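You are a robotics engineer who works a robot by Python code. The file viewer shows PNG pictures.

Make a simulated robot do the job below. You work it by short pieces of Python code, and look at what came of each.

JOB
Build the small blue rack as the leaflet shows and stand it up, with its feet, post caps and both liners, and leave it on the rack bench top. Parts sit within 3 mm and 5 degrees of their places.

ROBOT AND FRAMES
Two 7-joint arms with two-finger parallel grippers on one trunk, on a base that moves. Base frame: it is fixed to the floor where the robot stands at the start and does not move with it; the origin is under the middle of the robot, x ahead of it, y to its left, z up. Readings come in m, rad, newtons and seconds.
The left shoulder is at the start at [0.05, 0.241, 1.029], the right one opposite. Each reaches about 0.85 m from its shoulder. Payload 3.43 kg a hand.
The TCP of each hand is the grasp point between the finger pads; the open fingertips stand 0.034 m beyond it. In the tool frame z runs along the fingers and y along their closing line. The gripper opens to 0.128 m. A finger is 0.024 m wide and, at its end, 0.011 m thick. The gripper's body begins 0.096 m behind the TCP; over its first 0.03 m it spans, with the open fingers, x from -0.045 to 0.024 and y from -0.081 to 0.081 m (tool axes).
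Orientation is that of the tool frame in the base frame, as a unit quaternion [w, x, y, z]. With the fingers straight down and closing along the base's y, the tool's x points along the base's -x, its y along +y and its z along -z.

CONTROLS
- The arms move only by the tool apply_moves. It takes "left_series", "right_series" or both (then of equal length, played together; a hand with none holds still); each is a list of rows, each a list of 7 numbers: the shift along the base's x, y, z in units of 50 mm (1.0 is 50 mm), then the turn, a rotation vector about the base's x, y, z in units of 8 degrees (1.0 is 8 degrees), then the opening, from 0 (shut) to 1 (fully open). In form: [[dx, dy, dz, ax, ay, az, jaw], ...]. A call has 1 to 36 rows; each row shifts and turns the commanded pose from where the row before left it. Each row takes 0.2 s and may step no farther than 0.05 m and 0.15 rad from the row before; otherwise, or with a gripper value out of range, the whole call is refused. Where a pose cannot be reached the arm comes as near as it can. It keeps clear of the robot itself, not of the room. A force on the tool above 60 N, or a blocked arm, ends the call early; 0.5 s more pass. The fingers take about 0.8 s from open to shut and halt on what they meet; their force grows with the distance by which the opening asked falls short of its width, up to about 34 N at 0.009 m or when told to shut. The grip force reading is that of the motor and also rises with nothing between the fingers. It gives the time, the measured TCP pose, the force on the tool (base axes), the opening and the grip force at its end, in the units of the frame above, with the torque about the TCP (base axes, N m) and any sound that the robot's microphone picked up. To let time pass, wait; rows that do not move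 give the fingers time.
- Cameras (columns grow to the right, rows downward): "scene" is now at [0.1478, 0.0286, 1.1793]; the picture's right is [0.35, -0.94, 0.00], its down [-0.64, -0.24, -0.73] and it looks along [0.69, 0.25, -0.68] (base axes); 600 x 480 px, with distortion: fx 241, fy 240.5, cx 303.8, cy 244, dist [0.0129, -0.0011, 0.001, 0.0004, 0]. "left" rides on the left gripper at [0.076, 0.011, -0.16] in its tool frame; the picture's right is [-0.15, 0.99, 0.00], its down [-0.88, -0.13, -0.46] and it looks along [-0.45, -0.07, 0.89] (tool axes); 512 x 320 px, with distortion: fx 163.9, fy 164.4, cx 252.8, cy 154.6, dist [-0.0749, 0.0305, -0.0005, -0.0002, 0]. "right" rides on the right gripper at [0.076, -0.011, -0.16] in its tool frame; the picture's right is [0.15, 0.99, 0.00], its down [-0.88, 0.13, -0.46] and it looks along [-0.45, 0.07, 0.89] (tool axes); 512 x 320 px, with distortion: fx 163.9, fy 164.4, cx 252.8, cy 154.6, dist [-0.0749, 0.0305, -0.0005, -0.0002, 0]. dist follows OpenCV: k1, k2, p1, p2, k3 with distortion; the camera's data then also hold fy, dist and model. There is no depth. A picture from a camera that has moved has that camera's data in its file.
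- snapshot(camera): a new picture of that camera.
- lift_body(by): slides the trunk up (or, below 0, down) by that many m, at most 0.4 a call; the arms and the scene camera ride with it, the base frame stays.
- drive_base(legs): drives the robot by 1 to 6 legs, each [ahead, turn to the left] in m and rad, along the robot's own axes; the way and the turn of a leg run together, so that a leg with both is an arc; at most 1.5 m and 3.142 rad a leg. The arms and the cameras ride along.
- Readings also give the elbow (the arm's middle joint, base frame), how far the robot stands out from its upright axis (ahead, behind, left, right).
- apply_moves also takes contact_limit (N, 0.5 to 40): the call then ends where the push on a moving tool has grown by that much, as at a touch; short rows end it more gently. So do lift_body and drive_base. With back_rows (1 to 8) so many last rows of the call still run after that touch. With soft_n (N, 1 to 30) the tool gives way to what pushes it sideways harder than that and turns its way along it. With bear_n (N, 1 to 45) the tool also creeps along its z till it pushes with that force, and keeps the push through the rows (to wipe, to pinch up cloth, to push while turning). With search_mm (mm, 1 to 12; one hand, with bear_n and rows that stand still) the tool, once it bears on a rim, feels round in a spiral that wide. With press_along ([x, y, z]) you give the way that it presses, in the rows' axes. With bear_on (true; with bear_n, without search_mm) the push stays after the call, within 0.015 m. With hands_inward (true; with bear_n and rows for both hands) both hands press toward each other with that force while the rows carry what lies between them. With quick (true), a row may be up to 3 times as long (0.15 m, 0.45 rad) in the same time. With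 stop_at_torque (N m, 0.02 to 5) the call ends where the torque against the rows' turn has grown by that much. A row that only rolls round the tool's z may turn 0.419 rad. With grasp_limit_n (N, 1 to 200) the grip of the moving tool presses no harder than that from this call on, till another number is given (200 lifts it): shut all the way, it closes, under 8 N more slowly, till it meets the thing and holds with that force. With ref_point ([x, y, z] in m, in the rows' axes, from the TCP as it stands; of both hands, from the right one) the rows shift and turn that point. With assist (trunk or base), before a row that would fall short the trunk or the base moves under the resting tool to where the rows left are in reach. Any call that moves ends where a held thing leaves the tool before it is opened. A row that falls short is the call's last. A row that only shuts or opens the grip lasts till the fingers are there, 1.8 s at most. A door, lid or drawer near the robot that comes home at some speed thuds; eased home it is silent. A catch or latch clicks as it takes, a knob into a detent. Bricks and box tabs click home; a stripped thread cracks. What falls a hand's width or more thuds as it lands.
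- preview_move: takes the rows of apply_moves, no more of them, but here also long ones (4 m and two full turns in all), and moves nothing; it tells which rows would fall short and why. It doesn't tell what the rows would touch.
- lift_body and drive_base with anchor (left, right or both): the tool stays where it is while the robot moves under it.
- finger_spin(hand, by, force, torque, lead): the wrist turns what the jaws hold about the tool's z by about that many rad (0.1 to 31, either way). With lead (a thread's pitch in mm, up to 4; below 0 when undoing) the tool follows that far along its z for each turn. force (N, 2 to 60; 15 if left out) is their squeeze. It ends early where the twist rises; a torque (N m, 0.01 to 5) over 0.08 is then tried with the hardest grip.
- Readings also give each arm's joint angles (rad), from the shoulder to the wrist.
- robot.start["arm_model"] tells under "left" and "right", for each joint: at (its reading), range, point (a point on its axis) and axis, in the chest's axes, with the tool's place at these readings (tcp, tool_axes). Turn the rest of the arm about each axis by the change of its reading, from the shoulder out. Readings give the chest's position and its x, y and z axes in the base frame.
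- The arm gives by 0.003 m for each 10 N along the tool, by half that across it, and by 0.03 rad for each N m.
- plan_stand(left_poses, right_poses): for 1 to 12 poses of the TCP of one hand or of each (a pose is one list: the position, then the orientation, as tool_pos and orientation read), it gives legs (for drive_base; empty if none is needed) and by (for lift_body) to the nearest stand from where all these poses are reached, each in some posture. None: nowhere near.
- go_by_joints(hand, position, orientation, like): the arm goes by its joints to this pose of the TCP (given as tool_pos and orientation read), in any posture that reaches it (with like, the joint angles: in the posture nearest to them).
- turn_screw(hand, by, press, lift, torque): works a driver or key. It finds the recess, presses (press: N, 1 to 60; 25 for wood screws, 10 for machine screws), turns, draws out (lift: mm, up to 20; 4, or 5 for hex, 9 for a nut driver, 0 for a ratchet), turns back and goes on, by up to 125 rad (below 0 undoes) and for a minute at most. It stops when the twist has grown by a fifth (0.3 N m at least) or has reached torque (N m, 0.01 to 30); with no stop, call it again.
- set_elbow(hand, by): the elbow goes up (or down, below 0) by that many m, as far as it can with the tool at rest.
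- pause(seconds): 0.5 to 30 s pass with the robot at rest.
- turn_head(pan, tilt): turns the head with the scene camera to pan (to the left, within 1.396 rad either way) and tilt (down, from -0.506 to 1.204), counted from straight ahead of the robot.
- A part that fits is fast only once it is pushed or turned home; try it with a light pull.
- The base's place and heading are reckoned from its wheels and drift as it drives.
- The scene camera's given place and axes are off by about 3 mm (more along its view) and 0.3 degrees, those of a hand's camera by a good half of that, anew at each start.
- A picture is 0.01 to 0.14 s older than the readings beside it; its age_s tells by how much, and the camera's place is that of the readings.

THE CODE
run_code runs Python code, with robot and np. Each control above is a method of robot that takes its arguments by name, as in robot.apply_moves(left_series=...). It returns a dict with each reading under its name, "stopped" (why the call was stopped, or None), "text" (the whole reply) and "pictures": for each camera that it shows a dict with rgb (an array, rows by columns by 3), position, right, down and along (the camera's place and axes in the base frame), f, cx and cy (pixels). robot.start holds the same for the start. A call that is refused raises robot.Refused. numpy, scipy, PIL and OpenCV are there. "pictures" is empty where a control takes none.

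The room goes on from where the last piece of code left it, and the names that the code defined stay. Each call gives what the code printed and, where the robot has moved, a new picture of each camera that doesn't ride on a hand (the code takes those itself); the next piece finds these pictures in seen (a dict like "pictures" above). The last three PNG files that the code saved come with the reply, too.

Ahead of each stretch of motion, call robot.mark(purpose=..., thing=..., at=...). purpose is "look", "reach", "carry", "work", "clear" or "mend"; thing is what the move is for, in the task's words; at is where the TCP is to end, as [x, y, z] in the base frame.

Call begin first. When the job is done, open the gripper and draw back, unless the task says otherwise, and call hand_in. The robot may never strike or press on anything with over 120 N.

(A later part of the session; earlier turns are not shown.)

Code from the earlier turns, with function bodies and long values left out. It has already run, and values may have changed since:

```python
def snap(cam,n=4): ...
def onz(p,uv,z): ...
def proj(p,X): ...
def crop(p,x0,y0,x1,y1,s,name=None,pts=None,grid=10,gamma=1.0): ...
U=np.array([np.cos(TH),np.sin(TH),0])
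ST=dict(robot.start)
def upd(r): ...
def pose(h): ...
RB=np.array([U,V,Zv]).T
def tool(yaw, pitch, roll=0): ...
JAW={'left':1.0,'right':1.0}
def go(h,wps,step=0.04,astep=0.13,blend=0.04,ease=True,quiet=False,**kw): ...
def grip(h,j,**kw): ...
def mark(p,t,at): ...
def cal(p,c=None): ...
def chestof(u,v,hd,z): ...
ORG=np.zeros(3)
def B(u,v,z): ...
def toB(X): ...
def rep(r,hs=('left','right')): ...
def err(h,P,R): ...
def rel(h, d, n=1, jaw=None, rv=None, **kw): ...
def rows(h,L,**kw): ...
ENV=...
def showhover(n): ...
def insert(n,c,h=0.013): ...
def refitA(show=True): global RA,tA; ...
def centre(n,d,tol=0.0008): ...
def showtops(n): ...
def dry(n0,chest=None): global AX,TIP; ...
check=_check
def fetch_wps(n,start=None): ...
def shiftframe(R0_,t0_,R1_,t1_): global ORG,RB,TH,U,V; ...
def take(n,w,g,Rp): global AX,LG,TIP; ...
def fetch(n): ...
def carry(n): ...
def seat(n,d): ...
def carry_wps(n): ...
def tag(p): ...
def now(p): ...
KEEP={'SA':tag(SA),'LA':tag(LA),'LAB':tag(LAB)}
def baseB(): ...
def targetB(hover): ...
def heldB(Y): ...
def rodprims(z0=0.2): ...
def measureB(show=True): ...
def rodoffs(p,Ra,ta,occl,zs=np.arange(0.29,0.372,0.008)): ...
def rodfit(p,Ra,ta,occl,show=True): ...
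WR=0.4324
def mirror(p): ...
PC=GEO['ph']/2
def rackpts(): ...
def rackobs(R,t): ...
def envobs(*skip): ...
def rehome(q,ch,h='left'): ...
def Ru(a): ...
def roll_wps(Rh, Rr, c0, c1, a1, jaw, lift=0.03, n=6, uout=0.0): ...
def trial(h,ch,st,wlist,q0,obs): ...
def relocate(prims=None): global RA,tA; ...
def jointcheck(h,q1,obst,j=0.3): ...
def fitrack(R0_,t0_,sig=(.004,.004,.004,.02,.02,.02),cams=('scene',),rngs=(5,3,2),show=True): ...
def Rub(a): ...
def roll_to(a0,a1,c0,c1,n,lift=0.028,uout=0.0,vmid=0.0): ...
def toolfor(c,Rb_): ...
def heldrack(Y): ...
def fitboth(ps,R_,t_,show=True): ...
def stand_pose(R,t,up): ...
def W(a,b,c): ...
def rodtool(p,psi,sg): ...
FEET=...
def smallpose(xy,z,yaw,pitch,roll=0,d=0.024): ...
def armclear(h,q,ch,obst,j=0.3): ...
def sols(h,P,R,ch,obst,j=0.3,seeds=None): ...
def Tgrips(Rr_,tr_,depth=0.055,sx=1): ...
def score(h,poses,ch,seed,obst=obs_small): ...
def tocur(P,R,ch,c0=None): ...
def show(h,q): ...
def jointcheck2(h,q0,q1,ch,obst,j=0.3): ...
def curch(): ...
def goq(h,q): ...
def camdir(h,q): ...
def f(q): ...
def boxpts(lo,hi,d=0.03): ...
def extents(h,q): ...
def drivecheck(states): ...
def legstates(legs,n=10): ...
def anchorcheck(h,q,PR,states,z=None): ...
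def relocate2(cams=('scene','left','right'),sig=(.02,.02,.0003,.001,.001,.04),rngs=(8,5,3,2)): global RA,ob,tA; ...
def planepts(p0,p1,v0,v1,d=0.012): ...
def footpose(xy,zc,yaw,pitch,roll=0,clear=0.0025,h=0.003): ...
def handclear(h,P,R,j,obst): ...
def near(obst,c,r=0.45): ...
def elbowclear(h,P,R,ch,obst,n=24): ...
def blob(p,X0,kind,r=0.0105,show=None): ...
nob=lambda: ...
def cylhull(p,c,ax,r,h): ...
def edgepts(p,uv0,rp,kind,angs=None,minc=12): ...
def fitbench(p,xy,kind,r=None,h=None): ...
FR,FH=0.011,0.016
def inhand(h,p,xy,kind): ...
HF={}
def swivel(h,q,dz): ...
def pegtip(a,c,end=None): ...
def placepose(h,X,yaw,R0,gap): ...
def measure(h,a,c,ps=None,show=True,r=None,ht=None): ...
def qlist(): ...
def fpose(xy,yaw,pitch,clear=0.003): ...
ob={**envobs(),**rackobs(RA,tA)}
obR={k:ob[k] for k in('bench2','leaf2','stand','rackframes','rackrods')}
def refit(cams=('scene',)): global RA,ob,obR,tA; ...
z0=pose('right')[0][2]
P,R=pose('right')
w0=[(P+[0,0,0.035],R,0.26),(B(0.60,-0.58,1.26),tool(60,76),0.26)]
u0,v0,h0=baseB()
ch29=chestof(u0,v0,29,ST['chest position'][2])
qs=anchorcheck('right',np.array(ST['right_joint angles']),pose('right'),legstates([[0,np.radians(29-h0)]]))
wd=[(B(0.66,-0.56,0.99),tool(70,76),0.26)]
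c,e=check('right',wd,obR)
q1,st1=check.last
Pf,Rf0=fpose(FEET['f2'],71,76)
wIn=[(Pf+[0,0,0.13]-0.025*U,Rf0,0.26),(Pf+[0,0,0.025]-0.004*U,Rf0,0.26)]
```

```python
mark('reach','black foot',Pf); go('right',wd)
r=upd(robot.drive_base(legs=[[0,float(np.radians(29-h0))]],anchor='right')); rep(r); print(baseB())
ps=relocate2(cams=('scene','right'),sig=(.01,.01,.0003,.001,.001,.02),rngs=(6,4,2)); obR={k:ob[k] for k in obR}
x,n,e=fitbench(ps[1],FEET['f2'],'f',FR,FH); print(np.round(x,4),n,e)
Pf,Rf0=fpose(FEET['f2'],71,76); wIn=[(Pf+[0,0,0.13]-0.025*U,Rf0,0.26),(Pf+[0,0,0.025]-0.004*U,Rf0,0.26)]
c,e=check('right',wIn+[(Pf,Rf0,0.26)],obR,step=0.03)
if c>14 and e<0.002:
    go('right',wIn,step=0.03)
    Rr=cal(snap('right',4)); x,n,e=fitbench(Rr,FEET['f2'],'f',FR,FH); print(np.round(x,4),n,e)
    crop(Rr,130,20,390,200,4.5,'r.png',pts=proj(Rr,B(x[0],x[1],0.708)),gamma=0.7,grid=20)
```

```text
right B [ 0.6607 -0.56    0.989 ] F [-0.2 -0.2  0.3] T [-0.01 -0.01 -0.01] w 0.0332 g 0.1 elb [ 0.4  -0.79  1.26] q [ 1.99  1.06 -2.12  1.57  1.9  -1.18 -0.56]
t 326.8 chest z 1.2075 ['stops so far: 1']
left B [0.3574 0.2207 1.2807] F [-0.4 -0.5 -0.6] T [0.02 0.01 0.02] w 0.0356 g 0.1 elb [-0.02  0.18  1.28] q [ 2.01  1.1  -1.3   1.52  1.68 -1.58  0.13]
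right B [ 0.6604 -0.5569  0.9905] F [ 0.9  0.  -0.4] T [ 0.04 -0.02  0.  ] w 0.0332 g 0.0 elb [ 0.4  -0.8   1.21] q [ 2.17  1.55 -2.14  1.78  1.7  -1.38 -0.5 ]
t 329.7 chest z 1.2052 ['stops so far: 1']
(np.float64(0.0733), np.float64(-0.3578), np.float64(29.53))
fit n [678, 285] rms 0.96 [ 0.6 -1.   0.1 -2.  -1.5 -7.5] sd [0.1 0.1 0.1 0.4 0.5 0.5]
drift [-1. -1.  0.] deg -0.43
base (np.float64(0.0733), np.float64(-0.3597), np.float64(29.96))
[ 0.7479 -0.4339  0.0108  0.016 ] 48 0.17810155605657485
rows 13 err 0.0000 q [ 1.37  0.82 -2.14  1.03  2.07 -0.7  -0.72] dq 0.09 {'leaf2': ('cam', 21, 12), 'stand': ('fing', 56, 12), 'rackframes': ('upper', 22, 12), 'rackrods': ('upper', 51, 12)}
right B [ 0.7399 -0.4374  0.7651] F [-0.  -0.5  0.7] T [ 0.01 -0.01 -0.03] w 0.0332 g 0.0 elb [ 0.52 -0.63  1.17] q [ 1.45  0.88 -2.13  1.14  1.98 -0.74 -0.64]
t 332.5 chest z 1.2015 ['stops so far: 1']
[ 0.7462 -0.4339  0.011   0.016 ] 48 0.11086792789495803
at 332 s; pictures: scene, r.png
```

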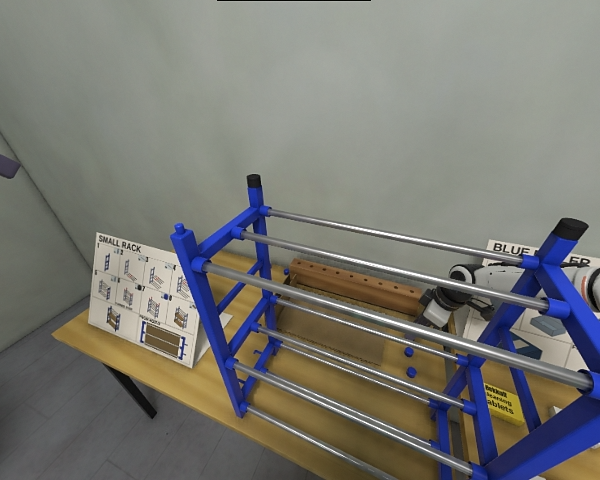

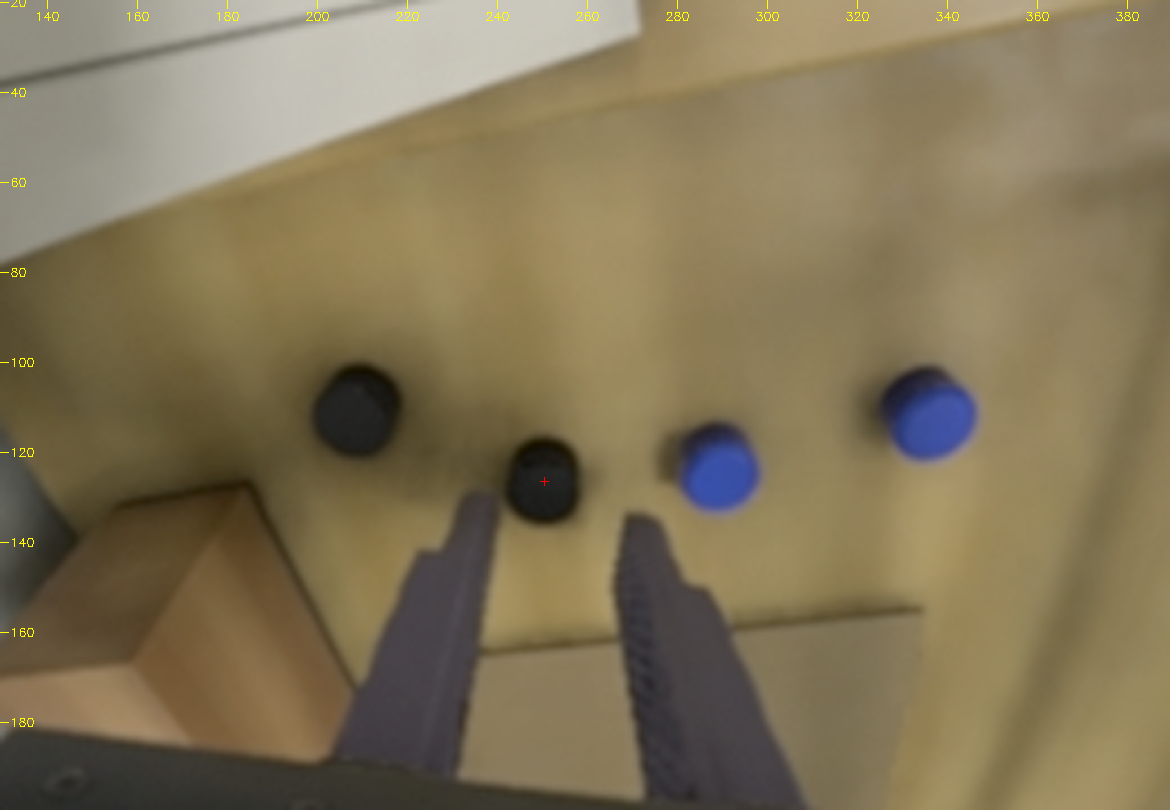

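```python
KEEP['corner2']=tag(Rr); FEET['f2']=tuple(x[:2])
for k in('f1','c1','c2'):
    x2,n,e=fitbench(Rr,FEET[k],k[0],*((FR,FH) if k[0]=='f' else (None,None))); print(k,np.round(x2,4),n,round(e,2)); FEET[k]=tuple(x2[:2])
print('leaflet corner',toB(onz(Rr,[[271.5,27]],0.757)),'stand',toB(onz(Rr,[[184.5,126.5],[156,132]],0.70)),'liner',toB(onz(Rr,[[334.5,155],[240,164.5]],0.704)))
Pf,Rf0=fpose(FEET['f2'],71,76,clear=0.0035)
mark('reach','black foot',Pf); r=go('right',[(Pf,Rf0,0.24)],step=0.012); print(err('right',Pf,Rf0))
r=grip('right',0)
Rr=cal(snap('right',4)); HF['right']=inhand('right',Rr,FEET['f2'],'f')
def addfeet():
    ob['rackframes']=(np.vstack([ob['rackframes'][0]]+[toB(pegtip(a,c))[None] for a in(-1,1) for c in(PC,WR-PC)]),0.011); obR['rackframes']=ob['rackframes']
addfeet(); P,R=pose('right')
for yaw in(60,80):
    Ph,Rh=placepose('right',pegtip(-1,WR-PC),yaw,R,0.006)
    w=[(P+[0,0,0.13]-0.025*U,R,0),(B(0.68,-0.52,1.0),tool(70,68),0),(B(0.65,-0.48,1.2),tool(65,55),0),(B(0.58,-0.36,1.29),tool(65,55),0),(Ph+B(0.03,-0.07,0.03)-ORG,Rh,0),(Ph,Rh,0)]
    check('right',w,obR); print(np.round(qlist()[::4],2).tolist())
```

```text
f1 [ 0.7943 -0.4656  0.0113  0.016 ] 48 0.1
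c1 [ 0.6925 -0.4212  0.0118  0.0006] 48 0.18
c2 [ 0.6287 -0.4295  0.012  -0.    ] 48 0.13
leaflet corner [[ 0.7078 -0.5404  0.757 ]] stand [[ 0.8423 -0.4455  0.7   ]
 [ 0.891  -0.4444  0.7   ]] liner [[ 0.625  -0.3593  0.704 ]
 [ 0.7785 -0.3621  0.704 ]]
right B [ 0.7455 -0.4353  0.7354] F [-0.4  0.2 -0.4] T [-0.04 -0.03  0.01] w 0.0311 g 0.0 elb [ 0.53 -0.63  1.15] q [ 1.35  0.83 -2.08  1.03  2.02 -0.72 -0.7 ]
t 333.8 chest z 1.2015 ['stops so far: 1']
(array([ 0.1,  1.2, -4. ]), array([ 3.1, -2.8,  0.2]))
right B [ 0.7455 -0.4355  0.7354] F [ 0.2 -0.6  0.9] T [-0.03  0.02  0.02] w 0.0217 g 34.1 elb [ 0.53 -0.63  1.15] q [ 1.35  0.83 -2.08  1.03  2.02 -0.72 -0.7 ]
t 334.6 chest z 1.2015 ['stops so far: 1']
in hand [ 7.5  1.4 36.6] 48 0.21
rows 28 err 0.0000 q [ 2.41 -0.04 -1.73  1.17  2.26 -1.55  0.68] dq 0.14 {'leaf2': ('body', 23, 1), 'rackframes': ('fing', -3, 27), 'rackrods': ('body', 43, 10)}
[[1.4, 0.87, -2.11, 1.1, 1.98, -0.72, -0.65], [1.82, 1.14, -2.18, 1.53, 1.82, -0.94, -0.43], [2.15, 1.52, -2.06, 1.77, 1.79, -1.29, -0.46], [2.36, 1.49, -1.86, 1.8, 1.91, -1.48, -0.25], [2.47, 1.21, -1.76, 1.83, 2.01, -1.5, 0.1], [2.5, 0.75, -1.74, 1.74, 2.12, -1.5, 0.47], [2.47, 0.21, -1.72, 1.37, 2.26, -1.58, 0.65]]
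rows 28 err 0.0000 q [ 2.36 -0.   -1.69  1.17  2.27 -1.54  0.33] dq 0.14 {'leaf2': ('body', 23, 1), 'rackframes': ('fing', -3, 27), 'rackrods': ('body', 43, 10)}
[[1.4, 0.87, -2.11, 1.1, 1.98, -0.72, -0.65], [1.82, 1.14, -2.18, 1.53, 1.82, -0.94, -0.43], [2.15, 1.52, -2.06, 1.77, 1.79, -1.29, -0.46], [2.36, 1.49, -1.86, 1.8, 1.91, -1.48, -0.25], [2.47, 1.21, -1.76, 1.83, 2.01, -1.5, 0.1], [2.47, 0.77, -1.72, 1.72, 2.15, -1.5, 0.3], [2.42, 0.24, -1.68, 1.36, 2.28, -1.58, 0.31]]
at 335 s; pictures: scene
```

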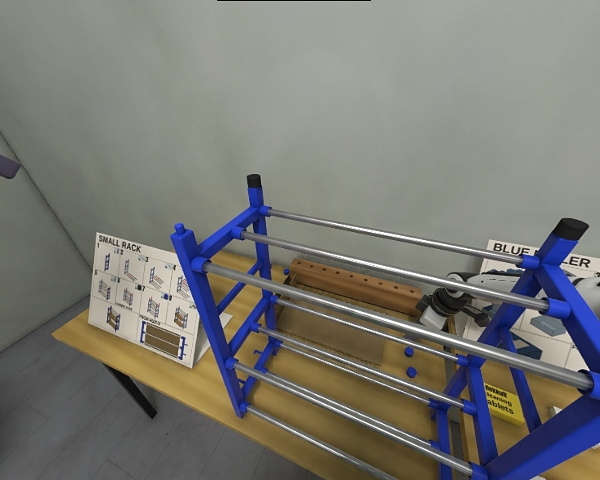

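```python
Ph,Rh=placepose('right',pegtip(-1,WR-PC),80,R,0.007); w[-2]=(Ph+B(0.03,-0.07,0.03)-ORG,Rh,0); w[-1]=(Ph,Rh,0)
c,e=check('right',w,obR); cl=[armclear('right',q,curch(),obR,0.17)[0] for q in qlist()]; print(cl)
if min(cl[:-3])>14 and e<0.002:
    mark('carry','black foot',Ph); go('right',w); print(err('right',Ph,Rh)); d,tilt=measure('right',-1,WR-PC)
```

```text
rows 28 err 0.0000 q [ 2.37 -0.   -1.69  1.17  2.27 -1.54  0.33] dq 0.14 {'leaf2': ('body', 23, 1), 'rackframes': ('fing', -2, 27), 'rackrods': ('body', 43, 10)}
[28, 23, 31, 40, 55, 51, 48, 46, 40, 32, 24, 15, 21, 37, 47, 63, 69, 70, 64, 59, 52, 46, 41, 36, 34, 26, 8, 2]
right B [ 0.3895 -0.0688  1.266 ] F [ 0.4 -0.5  0.2] T [-0.01  0.02 -0.01] w 0.0217 g 34.1 elb [ 0.42 -0.41  1.42] q [ 2.34  0.   -1.66  1.18  2.23 -1.55  0.35]
t 340.7 chest z 1.2087 ['stops so far: 1']
(array([1.3, 1.4, 0.5]), array([1.3, 4.7, 0.3]))
fit n [210] rms 0.63 [-1.2  2.3 -4.  -4.4 -5.1 -1.7] sd [0.3 0.5 0.7 1.4 2.8 2.3]
mouth-peg (mm) [ 2.  -0.8 11.7] tilt (mrad) [9.9 0.3] peg shift [-1.2  2.3 -4. ]
at 341 s; pictures: scene, m.png
```

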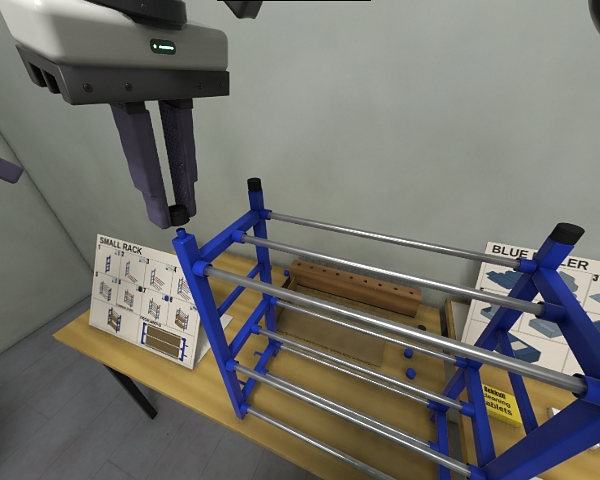

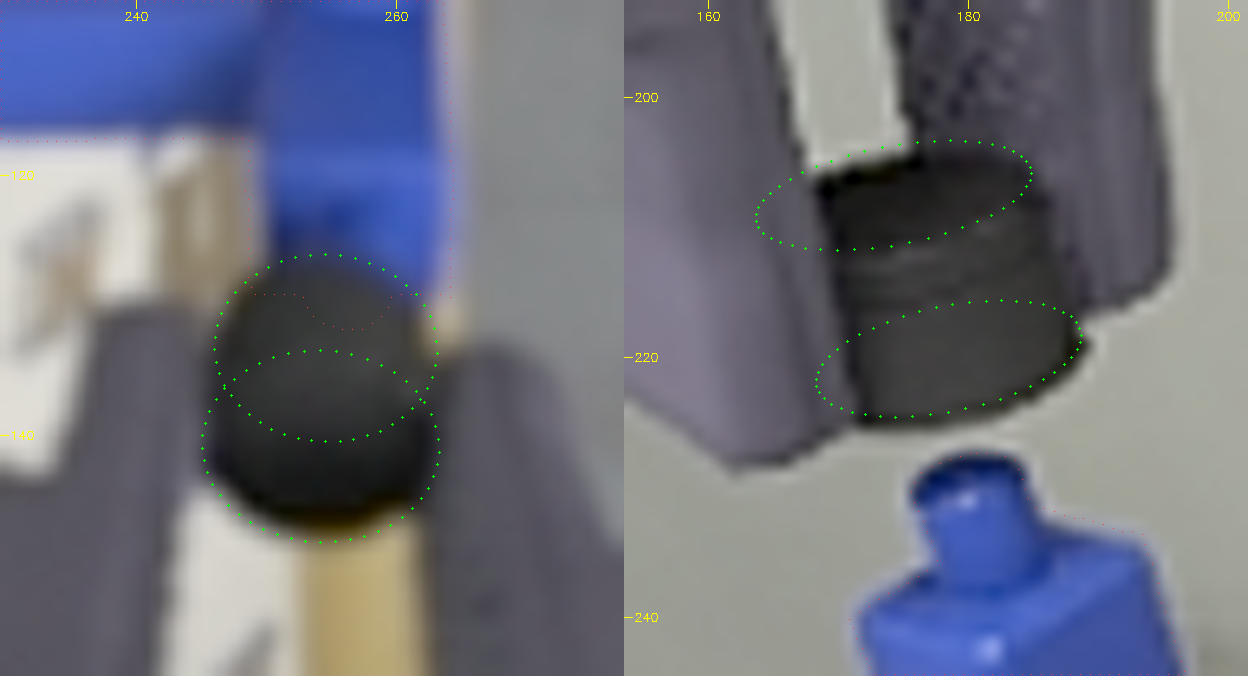

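```python
def combine(h,a,c,d,res):
    Hc,S=measure.ps; Xp=pegtip(a,c)
    J=lambda p:np.array([(proj(p,Xp+1e-3*RB[:,i])-proj(p,Xp))[0] for i in range(3)]).T
    A=np.vstack([J(Hc),J(S)]); b=np.r_[0,0,res]; x=np.linalg.lstsq(A,b,rcond=None)[0]; print('offset',np.round(d*1000+x,1),'resid',np.round(A@x-b,2)); return d+x/1000
dd=combine('right',-1,WR-PC,d,(1.1,1.2))
mark('work','black foot',pose('right')[0]-[0,0,0.02]); z0=pose('right')[0][2]
r=rel('right',(-dd[0],-dd[1],-(dd[2]-0.004)),n=2)
d,tilt=measure('right',-1,WR-PC)
```

```text
offset [ 2.5 -0.4  9.9] resid [-0.38 -0.54 -0.52 -0.12]
right B [ 0.3869 -0.0689  1.261 ] F [0.8 0.1 0.1] T [-0.01 -0.01 -0.03] w 0.0217 g 33.9 elb [ 0.42 -0.41  1.42] q [ 2.33  0.   -1.66  1.2   2.23 -1.53  0.36]
t 341.4 chest z 1.2087 ['stops so far: 1']
fit n [215] rms 0.61 [-1.1  2.5 -2.4 -1.6 -4.3 -1.1] sd [0.2 0.4 0.6 1.3 2.4 2.3]
mouth-peg (mm) [-0.5 -0.8  6.5] tilt (mrad) [ 8.6 -0.5] peg shift [-1.1  2.5 -2.4]
at 341 s; pictures: scene, m.png
```

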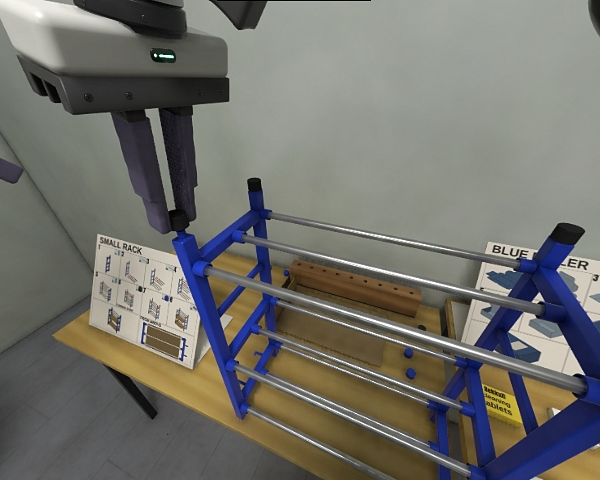

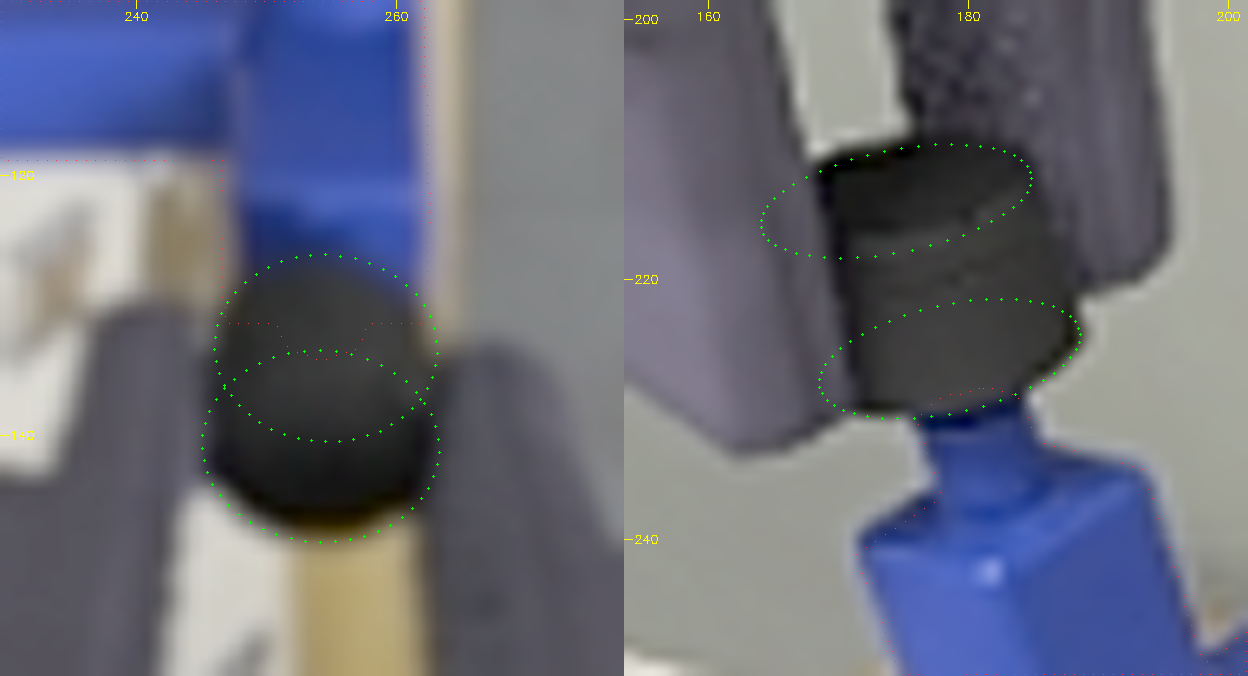

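```python
r=rows('right',[(0,0,0)]*2,bear_n=12,press_along=[0,0,-1],search_mm=3); print(pose('right')[0][2]-z0)
d,tilt=measure('right',-1,WR-PC,show=False)
```

```text
STOPPED stopped in row 2 (right hand): it sank and bears again, or is held from two sides; the commanded pose is now the measured one
right B [ 0.3874 -0.07    1.2474] F [-0.2 -0.1 -0.6] T [-0.05  0.    0.  ] w 0.0217 g 33.8 elb [ 0.43 -0.42  1.42] q [ 2.31  0.02 -1.66  1.26  2.2  -1.5   0.39]
t 343.9 chest z 1.2084 ['the right tool went since the first touch: [0.0007, 0.0001, 0.0001]', 'heard: snap', 'stops so far: 1']
-0.01859999999999995
mouth-peg (mm) [-1.  -1.3 -8.3] tilt (mrad) [ 6.6 -6.2] peg shift [ 0.5  1.7 -1.7]
at 344 s; pictures: scene, m.png
```

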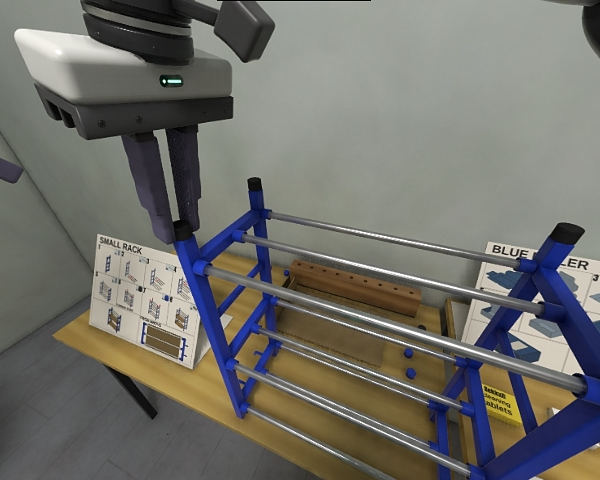

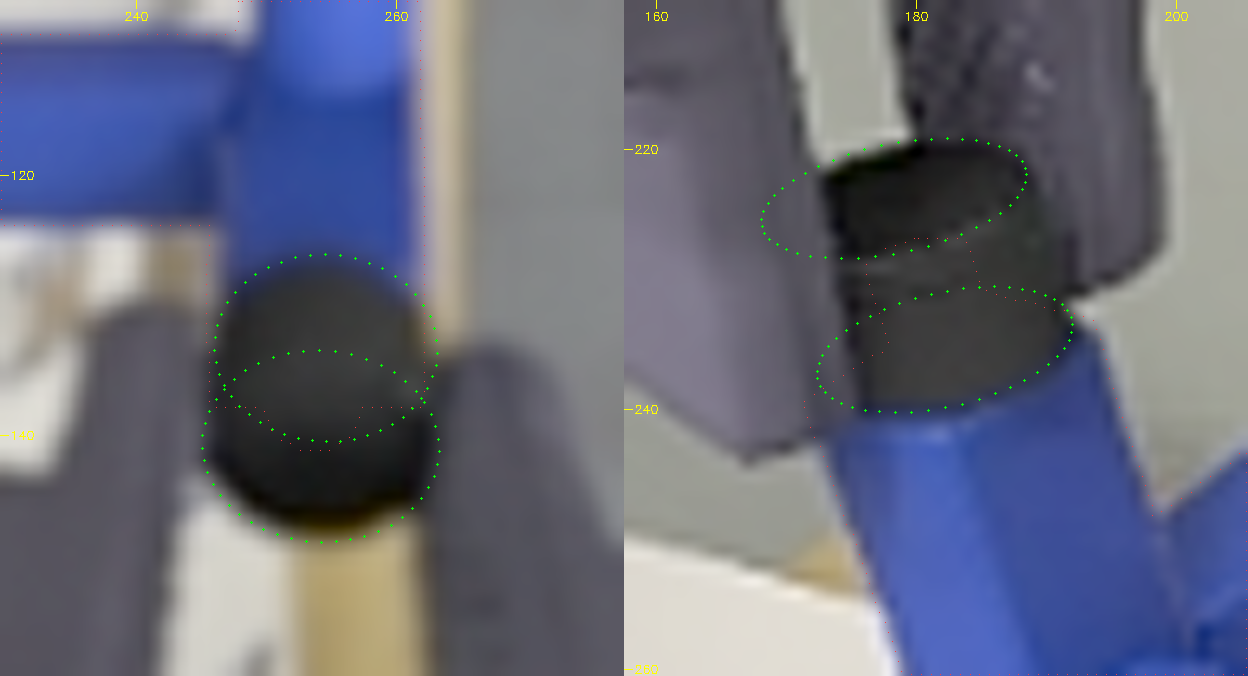

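```python
k='f1'; on=near({x:ob[x] for x in('bench2','leaf2','stand','rackframes','rackrods','wall')},np.array([*FEET[k],0.85]),0.4); c=[]
for pitch in(52,56,60,64,68,72,76):
    for y in range(-70,11,5):
        cl=handclear('right',*fpose(FEET[k],y,pitch),0.25,on)
        if cl[0]>10: c.append((cl[0],pitch,y,cl[1],cl[2]))
print(sorted(c,reverse=True)[:5]); u0,v0,h0=baseB()
for hd,z in[(30,1.0),(30,1.06),(30,1.12),(30,1.2),(36,1.1)]:
    ch_=chestof(u0,v0,hd,z); o=[]
    for cl,pitch,y,_,_ in c:
        e=elbowclear('right',*fpose(FEET[k],y,pitch),ch_,{x:ob[x] for x in('rackframes','leaf2','bench2')})
        if e: o.append((min(cl,round(e[0]*1000)),cl,pitch,y)+e[1:])
    o.sort(reverse=True); print(hd,z,[tuple(float(a) for a in x) for x in o[:3]])
```

```text
[(24, 52, -20, 'leaf2', 'body'), (23, 52, -25, 'stand', 'fing'), (21, 56, -25, 'stand', 'fing'), (21, 52, -30, 'stand', 'fing'), (21, 52, -35, 'stand', 'fing')]
30 1.0 [(19.0, 19.0, 64.0, -35.0, 0.0, 0.489, 1.5), (18.0, 19.0, 64.0, -40.0, 0.0, 0.497, 1.53), (18.0, 18.0, 68.0, -40.0, 0.0, 0.506, 1.51)]
30 1.06 [(18.0, 18.0, 68.0, -40.0, 0.0, 0.514, 1.42), (17.0, 19.0, 64.0, -35.0, 15.0, 0.499, 1.27), (15.0, 19.0, 64.0, -40.0, 15.0, 0.507, 1.3)]
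30 1.12 [(16.0, 18.0, 68.0, -40.0, 15.0, 0.53, 1.19), (14.0, 14.0, 72.0, -45.0, 0.0, 0.543, 1.32), (14.0, 14.0, 64.0, -30.0, 15.0, 0.509, 1.14)]
30 1.2 [(5.0, 12.0, 68.0, -35.0, 15.0, 0.553, 1.02), (3.0, 14.0, 64.0, -30.0, 15.0, 0.54, 1.0), (0.0, 18.0, 68.0, -40.0, 15.0, 0.559, 1.05)]
36 1.1 [(14.0, 16.0, 60.0, -25.0, 15.0, 0.466, 1.16), (14.0, 14.0, 64.0, -30.0, 0.0, 0.481, 1.31), (12.0, 19.0, 64.0, -35.0, 0.0, 0.488, 1.35)]
at 344 s; pictures: none, as the robot has not moved
```

```python
addfeet(); P,R=pose('right'); J0=JAW['right']; JAW['right']=0.26
Pf,Rf0=fpose(FEET['f1'],-37,66); print(toB(Pf))
wOut=[(P+[0,0,0.035],R,0.26),(B(0.47,-0.2,1.30),tool(70,62),0.26),(B(0.62,-0.42,1.28),tool(55,55),0.26),(B(0.70,-0.51,1.16),tool(40,60),0.26),(B(0.735,-0.50,1.07),tool(10,66),0.26)]
check('right',wOut,obR); print([armclear('right',q,curch(),obR,0.26)[0] for q in qlist()]); q1,st1=check.last
chlo=chestof(u0,v0,h0,1.07); dz_=1.07-ST['chest position'][2]
for dz in(0,-0.04,-0.08,-0.12):
    q=swivel('right',q1,dz); st=(st1[0]+[0,0,dz_],st1[1])
    print(dz,min(armclear('right',q,chestof(u0,v0,h0,z),obR,0.26) for z in np.linspace(1.07,1.2,5)))
    wIn=[(Pf+[0,0,0.12]-0.012*U,tool(-25,66),0.25),(Pf+[0,0,0.025]-0.002*U,Rf0,0.25)]
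    check('right',wIn+[(Pf,Rf0,0.25)],obR,q0=q,start=st,chest=chlo); print([armclear('right',q,chlo,obR,0.25)[0] for q in qlist()],np.round(check.o[-1][2][3],2))
JAW['right']=J0
```

```text
[ 0.7886 -0.4614  0.7389]
rows 22 err 0.0000 q [ 2.17  1.29 -2.04  1.77  1.44 -1.36  0.82] dq 0.15 {'rackframes': ('fing', 5, 0), 'rackrods': ('fing', 53, 0)}
[7, 15, 31, 36, 41, 46, 51, 56, 61, 65, 70, 73, 76, 68, 55, 37, 38, 43, 54, 49, 32, 23]
0 (24, 'leaf2', 'fing')
rows 10 err 0.0000 q [ 1.68  0.8  -2.16  1.31  1.34 -1.16  1.8 ] dq 0.15 {'bench2': ('fing', 31, 9), 'leaf2': ('body', 19, 9), 'stand': ('fing', 19, 9), 'rackframes': ('cam', 11, 1), 'rackrods': ('wrist', 39, 0)}
[14, 14, 20, 22, 21, 19, 19, 18, 16, 15] [ 0.54 -0.61  1.08]
-0.04 (24, 'leaf2', 'fing')
rows 10 err 0.0000 q [ 1.34  0.87 -1.58  1.31  1.05 -1.39  1.7 ] dq 0.14 {'bench2': ('fing', 31, 9), 'leaf2': ('body', 19, 9), 'stand': ('fing', 19, 9), 'rackframes': ('cam', 11, 1), 'rackrods': ('wrist', 39, 0)}
[14, 14, 20, 24, 23, 23, 22, 21, 20, 19] [ 0.53 -0.63  1.02]
-0.08 (24, 'leaf2', 'fing')
rows 10 err 0.0000 q [ 1.02  0.81 -1.04  1.31  0.77 -1.57  1.56] dq 0.12 {'bench2': ('fing', 31, 9), 'leaf2': ('body', 19, 9), 'stand': ('fing', 19, 9), 'rackframes': ('fore', 11, 9), 'rackrods': ('fore', 34, 9)}
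[14, 14, 20, 23, 21, 18, 16, 14, 12, 11] [ 0.51 -0.63  0.96]
-0.12 (24, 'leaf2', 'fing')
rows 10 err 0.0000 q [ 0.86  0.72 -0.73  1.31  0.56 -1.67  1.44] dq 0.11 {'bench2': ('fing', 31, 9), 'leaf2': ('body', 19, 9), 'stand': ('fing', 19, 9), 'rackframes': ('fore', -1, 9), 'rackrods': ('fore', 21, 9)}
[14, 14, 20, 18, 14, 11, 7, 3, 0, -1] [ 0.5  -0.62  0.92]
at 344 s; pictures: none, as the robot has not moved
```

```python
mark('clear','black foot',P+[0,0,0.035]); r=rows('right',[(0,0,0,0.24),(0,0,0,0.26)])
P,R=pose('right'); wOut[0]=(P+[0,0,0.035],R,0.26); wOut[-1]=(B(0.742,-0.495,1.07),tool(5,66),0.26)
c,e=check('right',wOut,obR); cl=[armclear('right',q,curch(),obR,0.26)[0] for q in qlist()]; print(cl)
if e<0.002 and min(cl[2:])>15:
    mark('reach','black foot',Pf); go('right',wOut)
    r=upd(robot.set_elbow(hand='right',by=-0.03)); r=upd(robot.lift_body(by=float(1.07-ST['chest position'][2]))); rep(r)
    ps=refit(('scene','right')); addfeet(); Rr=ps[1]
    x,n,e=fitbench(Rr,FEET['f1'],'f',FR,FH); print(np.round(x,4),n,e)
    wIn=[(Pf+[0,0,0.12]-0.008*U,tool(-25,66),0.25),(Pf+[0,0,0.025]-0.002*U,Rf0,0.25)]
    check('right',wIn+[(Pf,Rf0,0.25)],obR,step=0.025,astep=0.1); print([armclear('right',q,curch(),obR,0.25)[0] for q in qlist()])
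    crop(Rr,0,0,512,220,2.4,'r.png',grid=50,gamma=0.7,pts=proj(Rr,np.array([B(*x) for x in ENV['leaf2'] if x[1]>-0.54])))
```

```text
right B [ 0.3877 -0.07    1.2474] F [ 0.4  0.5 -0.4] T [0.01 0.01 0.02] w 0.0331 g 0.1 elb [ 0.43 -0.42  1.42] q [ 2.31  0.02 -1.66  1.26  2.2  -1.5   0.39]
t 345.1 chest z 1.2087 ['stops so far: 1']
rows 23 err 0.0000 q [ 2.16  1.24 -2.05  1.74  1.43 -1.36  0.92] dq 0.15 {'rackframes': ('fing', 5, 0), 'rackrods': ('cam', 42, 22)}
[7, 15, 31, 36, 40, 45, 50, 55, 60, 65, 69, 72, 75, 71, 60, 40, 37, 42, 51, 53, 32, 17, 13]
at 345 s; pictures: scene
```

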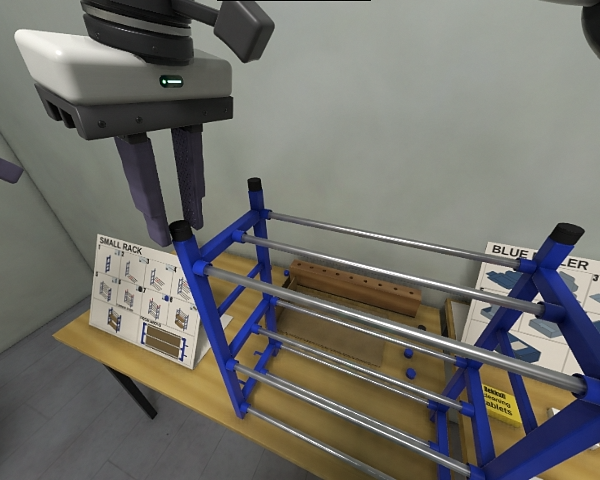

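```python
wOut[-1]=(B(0.745,-0.495,1.07),tool(5,74),0.26)
c,e=check('right',wOut,obR); cl=[armclear('right',q,curch(),obR,0.26)[0] for q in qlist()]; print(cl)
if e<0.002 and min(cl[2:])>15:
    mark('reach','black foot',Pf); go('right',wOut)
    r=upd(robot.set_elbow(hand='right',by=-0.03)); r=upd(robot.lift_body(by=float(1.07-ST['chest position'][2]))); rep(r)
    ps=refit(('scene','right')); addfeet(); Rr=ps[1]
    x,n,e=fitbench(Rr,FEET['f1'],'f',FR,FH); print(np.round(x,4),n,e)
    wIn=[(Pf+[0,0,0.12]-0.008*U,tool(-25,68),0.25),(Pf+[0,0,0.025]-0.002*U,Rf0,0.25)]
    check('right',wIn+[(Pf,Rf0,0.25)],obR,step=0.025,astep=0.1); print([armclear('right',q,curch(),obR,0.25)[0] for q in qlist()])
    crop(Rr,0,0,512,220,2.4,'r.png',grid=50,gamma=0.7,pts=proj(Rr,np.array([B(*x) for x in ENV['leaf2'] if x[1]>-0.54])))
```

```text
rows 23 err 0.0000 q [ 2.14  1.16 -2.05  1.57  1.59 -1.43  0.81] dq 0.14 {'rackframes': ('fing', 5, 0), 'rackrods': ('fing', 53, 0)}
[7, 15, 31, 36, 41, 46, 51, 56, 61, 65, 69, 73, 75, 69, 56, 38, 39, 47, 61, 54, 39, 33, 35]
right B [ 0.7432 -0.4937  1.0707] F [ 0.5 -0.1 -0.3] T [ 0.02  0.   -0.02] w 0.0331 g 0.0 elb [ 0.48 -0.72  1.27] q [ 2.13  1.16 -2.02  1.58  1.58 -1.44  0.82]
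t 350.1 chest z 1.2071 ['stops so far: 1']
left B [0.3535 0.2208 1.1439] F [0.4 0.3 0. ] T [-0.04  0.01 -0.03] w 0.0356 g 0.1 elb [-0.02  0.18  1.14] q [ 2.    1.11 -1.29  1.53  1.68 -1.58  0.13]
right B [ 0.7425 -0.4938  0.9326] F [-0.5 -0.2 -0.7] T [-0.04 -0.04 -0.02] w 0.0331 g 0.1 elb [ 0.48 -0.72  1.11] q [ 1.9   1.19 -1.72  1.58  1.49 -1.54  0.82]
t 353.3 chest z 1.0694 ['stops so far: 1']
fit n [647, 0] rms 0.73 [ 0.4 -0.6 -1.  -1.5  1.8  0.6] sd [0.1 0.1 0.1 0.5 0.5 0.7]
[ 0.4633 -0.4957  0.9355] [ 0.4697 -0.0633  0.9355]
[ 0.7971 -0.4674  0.0109  0.016 ] 48 0.050579942062572325
rows 12 err 0.0001 q [ 1.52  0.85 -1.88  1.29  1.2  -1.27  1.74] dq 0.12 {'bench2': ('fing', 31, 10), 'leaf2': ('body', 19, 11), 'stand': ('fing', 19, 11), 'rackframes': ('fore', 15, 11), 'rackrods': ('fore', 58, 11)}
[28, 26, 27, 26, 28, 25, 23, 21, 19, 17, 16, 15]
at 353 s; pictures: scene, r.png
```

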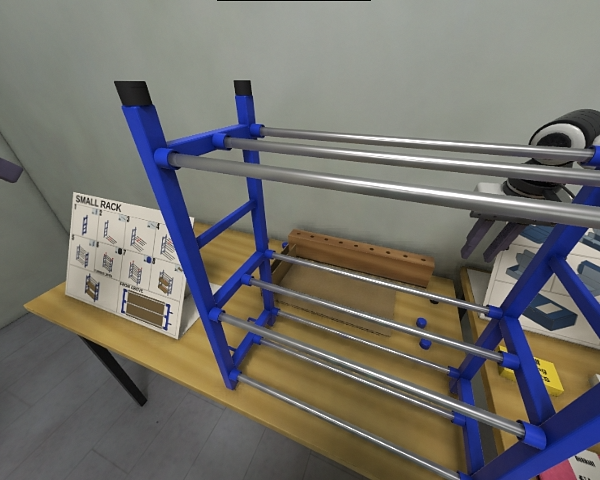

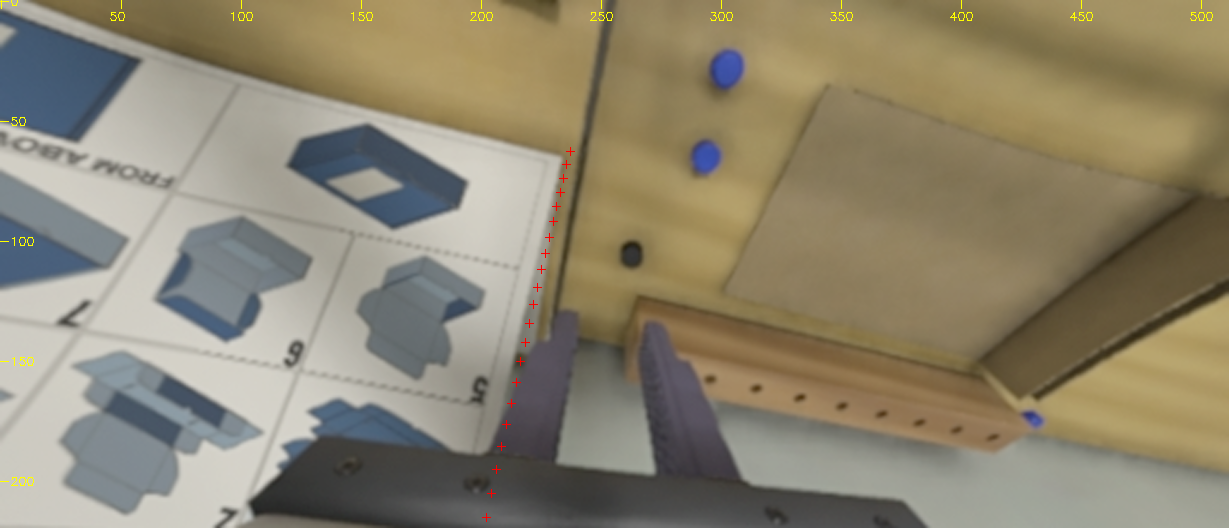

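```python
KEEP['liner1']=tag(Rr); KEEP['lowscene']=tag(ps[0])
go('right',wIn,step=0.025,astep=0.1); print(armclear('right',ST['right_joint angles'],curch(),obR,0.25))
Rr=cal(snap('right',4)); x,n,e=fitbench(Rr,FEET['f1'],'f',FR,FH); print(np.round(x,4),n,e)
crop(Rr,130,20,390,200,4.5,'r.png',pts=proj(Rr,B(x[0],x[1],0.708)),gamma=0.7,grid=20)
```

```text
right B [ 0.7882 -0.463   0.7642] F [-0.5 -0.6  0. ] T [ 0.01 -0.    0.03] w 0.0331 g 0.0 elb [ 0.53 -0.63  1.06] q [ 1.58  0.87 -1.87  1.31  1.22 -1.33  1.72]
t 355.9 chest z 1.0666 ['stops so far: 1']
(18, 'stand', 'fing')
[ 0.799  -0.4667  0.0111  0.016 ] 48 0.06239648343557391
at 356 s; pictures: scene, r.png
```

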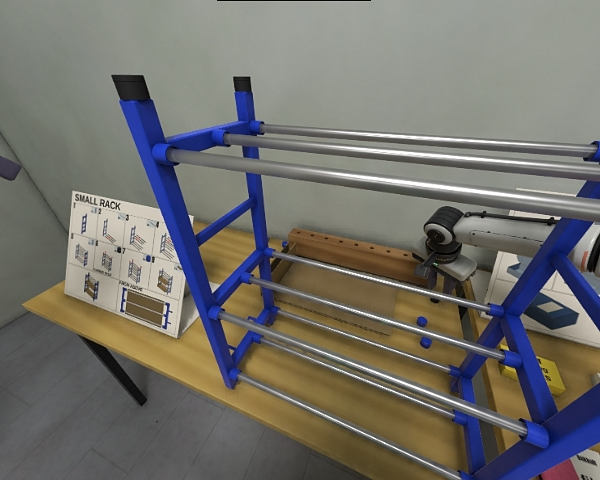

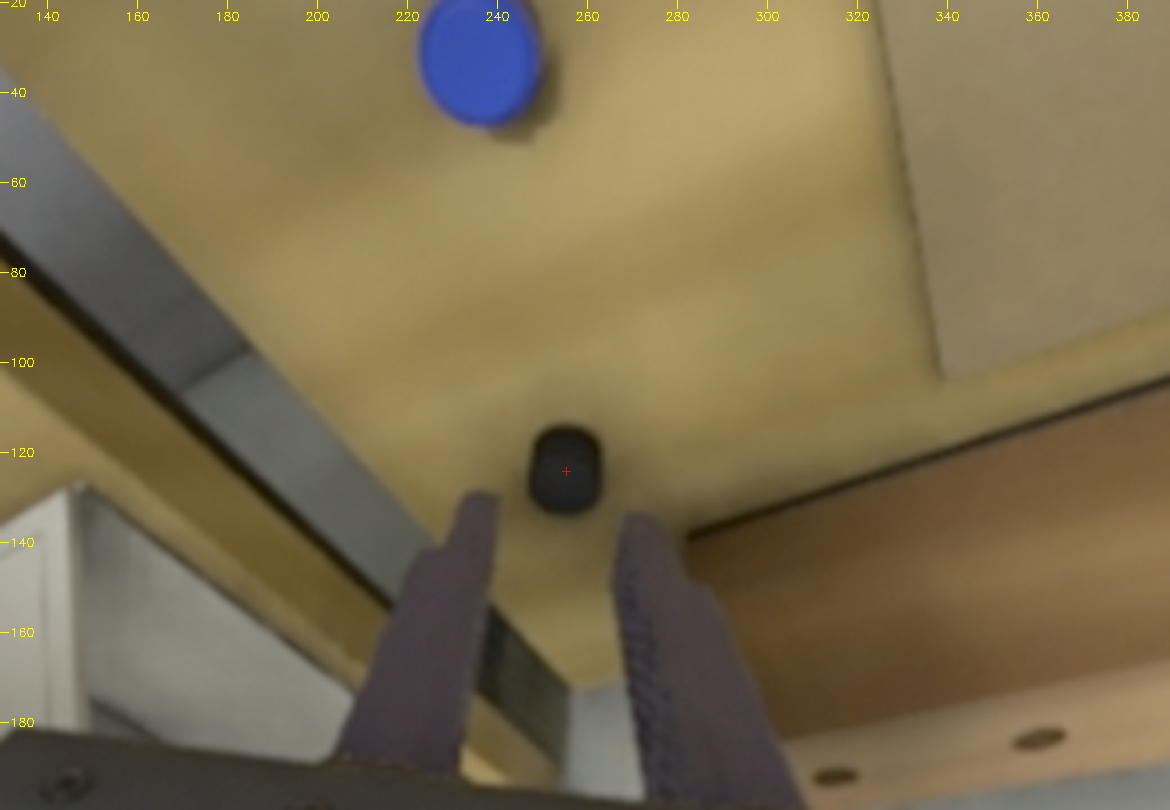

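```python
FEET['f1']=tuple(x[:2]); Pf,Rf0=fpose(FEET['f1'],-37,66,clear=0.004)
mark('reach','black foot',Pf); r=go('right',[(Pf,Rf0,0.24)],step=0.012,contact_limit=5); print(err('right',Pf,Rf0))
r=grip('right',0)
Rr=cal(snap('right',4)); HF['right']=inhand('right',Rr,FEET['f1'],'f'); crop(Rr,210,100,290,170,12,'r.png',gamma=0.55)
P,R=pose('right')
wUp=[(P+[0,0,0.03]-0.003*U,R,0),(P+[0,0,0.12]-0.012*U,tool(-25,68),0),(B(0.745,-0.495,0.93),tool(5,74),0)]
check('right',wUp,obR,step=0.03); print([armclear('right',q,curch(),obR,0.17)[0] for q in qlist()])
```

```text
right B [ 0.7932 -0.4588  0.7376] F [ 0.1 -0.3  0. ] T [0.02 0.01 0.01] w 0.0308 g 0.1 elb [ 0.53 -0.62  1.05] q [ 1.52  0.84 -1.87  1.26  1.2  -1.27  1.73]
t 357.3 chest z 1.0666 ['stops so far: 1']
(array([-0.2,  3.6, -2.3]), array([ 4.2, -5.5,  0.2]))
right B [ 0.7921 -0.4617  0.7388] F [-0.4  0.   0. ] T [ 0.02 -0.01  0.  ] w 0.0219 g 34.4 elb [ 0.53 -0.62  1.05] q [ 1.52  0.84 -1.87  1.27  1.2  -1.28  1.73]
t 358.1 chest z 1.0666 ['stops so far: 1']
in hand [ 8.4  1.3 39.5] 48 0.11
rows 10 err 0.0001 q [ 1.9   1.19 -1.72  1.58  1.49 -1.54  0.81] dq 0.15 {'bench2': ('fing', 44, 1), 'leaf2': ('body', 19, 0), 'stand': ('fing', 27, 0), 'rackframes': ('fore', 17, 0)}
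[17, 19, 21, 23, 25, 29, 28, 30, 29, 31]
at 358 s; pictures: scene, r.png
```

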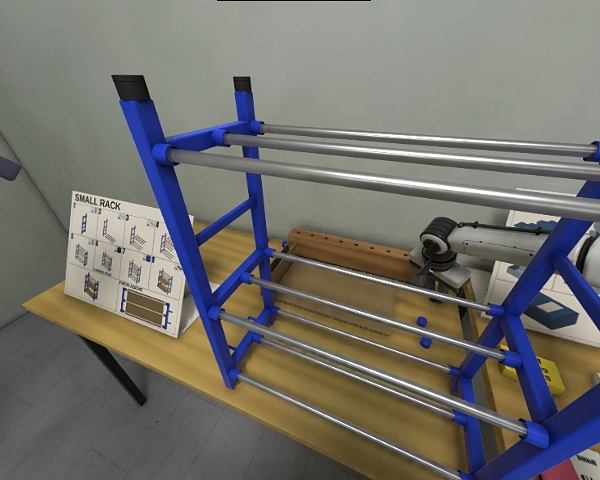

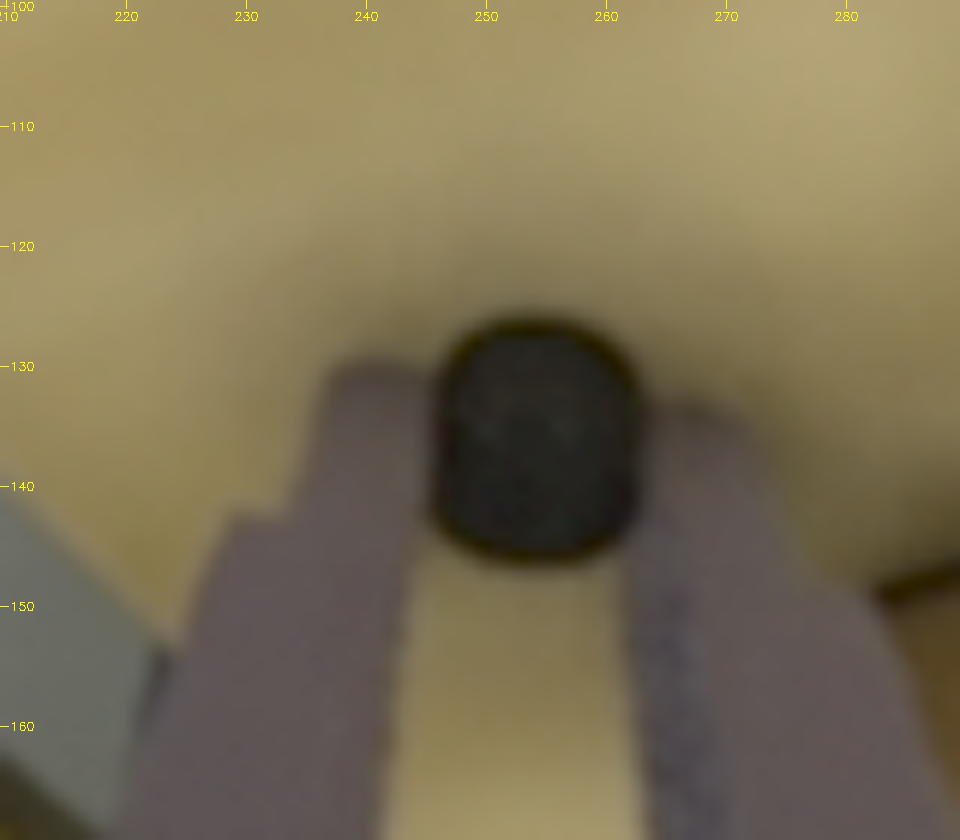

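```python
Ph,Rh=placepose('right',pegtip(-1,PC),70,R,0.007)
mark('carry','black foot',Ph); go('right',wUp,step=0.03)
r=upd(robot.lift_body(by=float(1.212-ST['chest position'][2]))); rep(r)
u0,v0,h0=baseB(); legs=[[0,float(np.radians(14-h0))]]
anchorcheck('right',np.array(ST['right_joint angles']),pose('right'),legstates(legs))
print(min(armclear('left',ST['left_joint angles'],chestof(u,v,hd,1.21),nob()) for u,v,hd in legstates(legs)))
```

```text
right B [ 0.7461 -0.4945  0.9292] F [-0.9  1.3  0. ] T [ 0.02  0.03 -0.01] w 0.0219 g 34.3 elb [ 0.48 -0.72  1.11] q [ 1.87  1.19 -1.69  1.57  1.48 -1.54  0.81]
t 360.5 chest z 1.0703 ['stops so far: 1']
left B [0.3538 0.2215 1.2837] F [-0.2 -0.4 -0.1] T [ 0.    0.01 -0.03] w 0.0356 g 0.1 elb [-0.02  0.18  1.28] q [ 1.99  1.11 -1.28  1.53  1.67 -1.58  0.13]
right B [ 0.7454 -0.4943  1.0709] F [ 0.1  0.4 -0.3] T [-0.    0.03  0.01] w 0.0219 g 34.2 elb [ 0.48 -0.72  1.25] q [ 1.86  1.19 -1.68  1.57  1.47 -1.54  0.81]
t 362.8 chest z 1.2119 ['stops so far: 1']
right (35, 'rackframes', 'cam', np.float64(0.0)) [ 1.79  0.7  -1.66  1.27  1.53 -1.47  0.73]
(153, 'rackframes', 'fing')
at 363 s; pictures: scene
```

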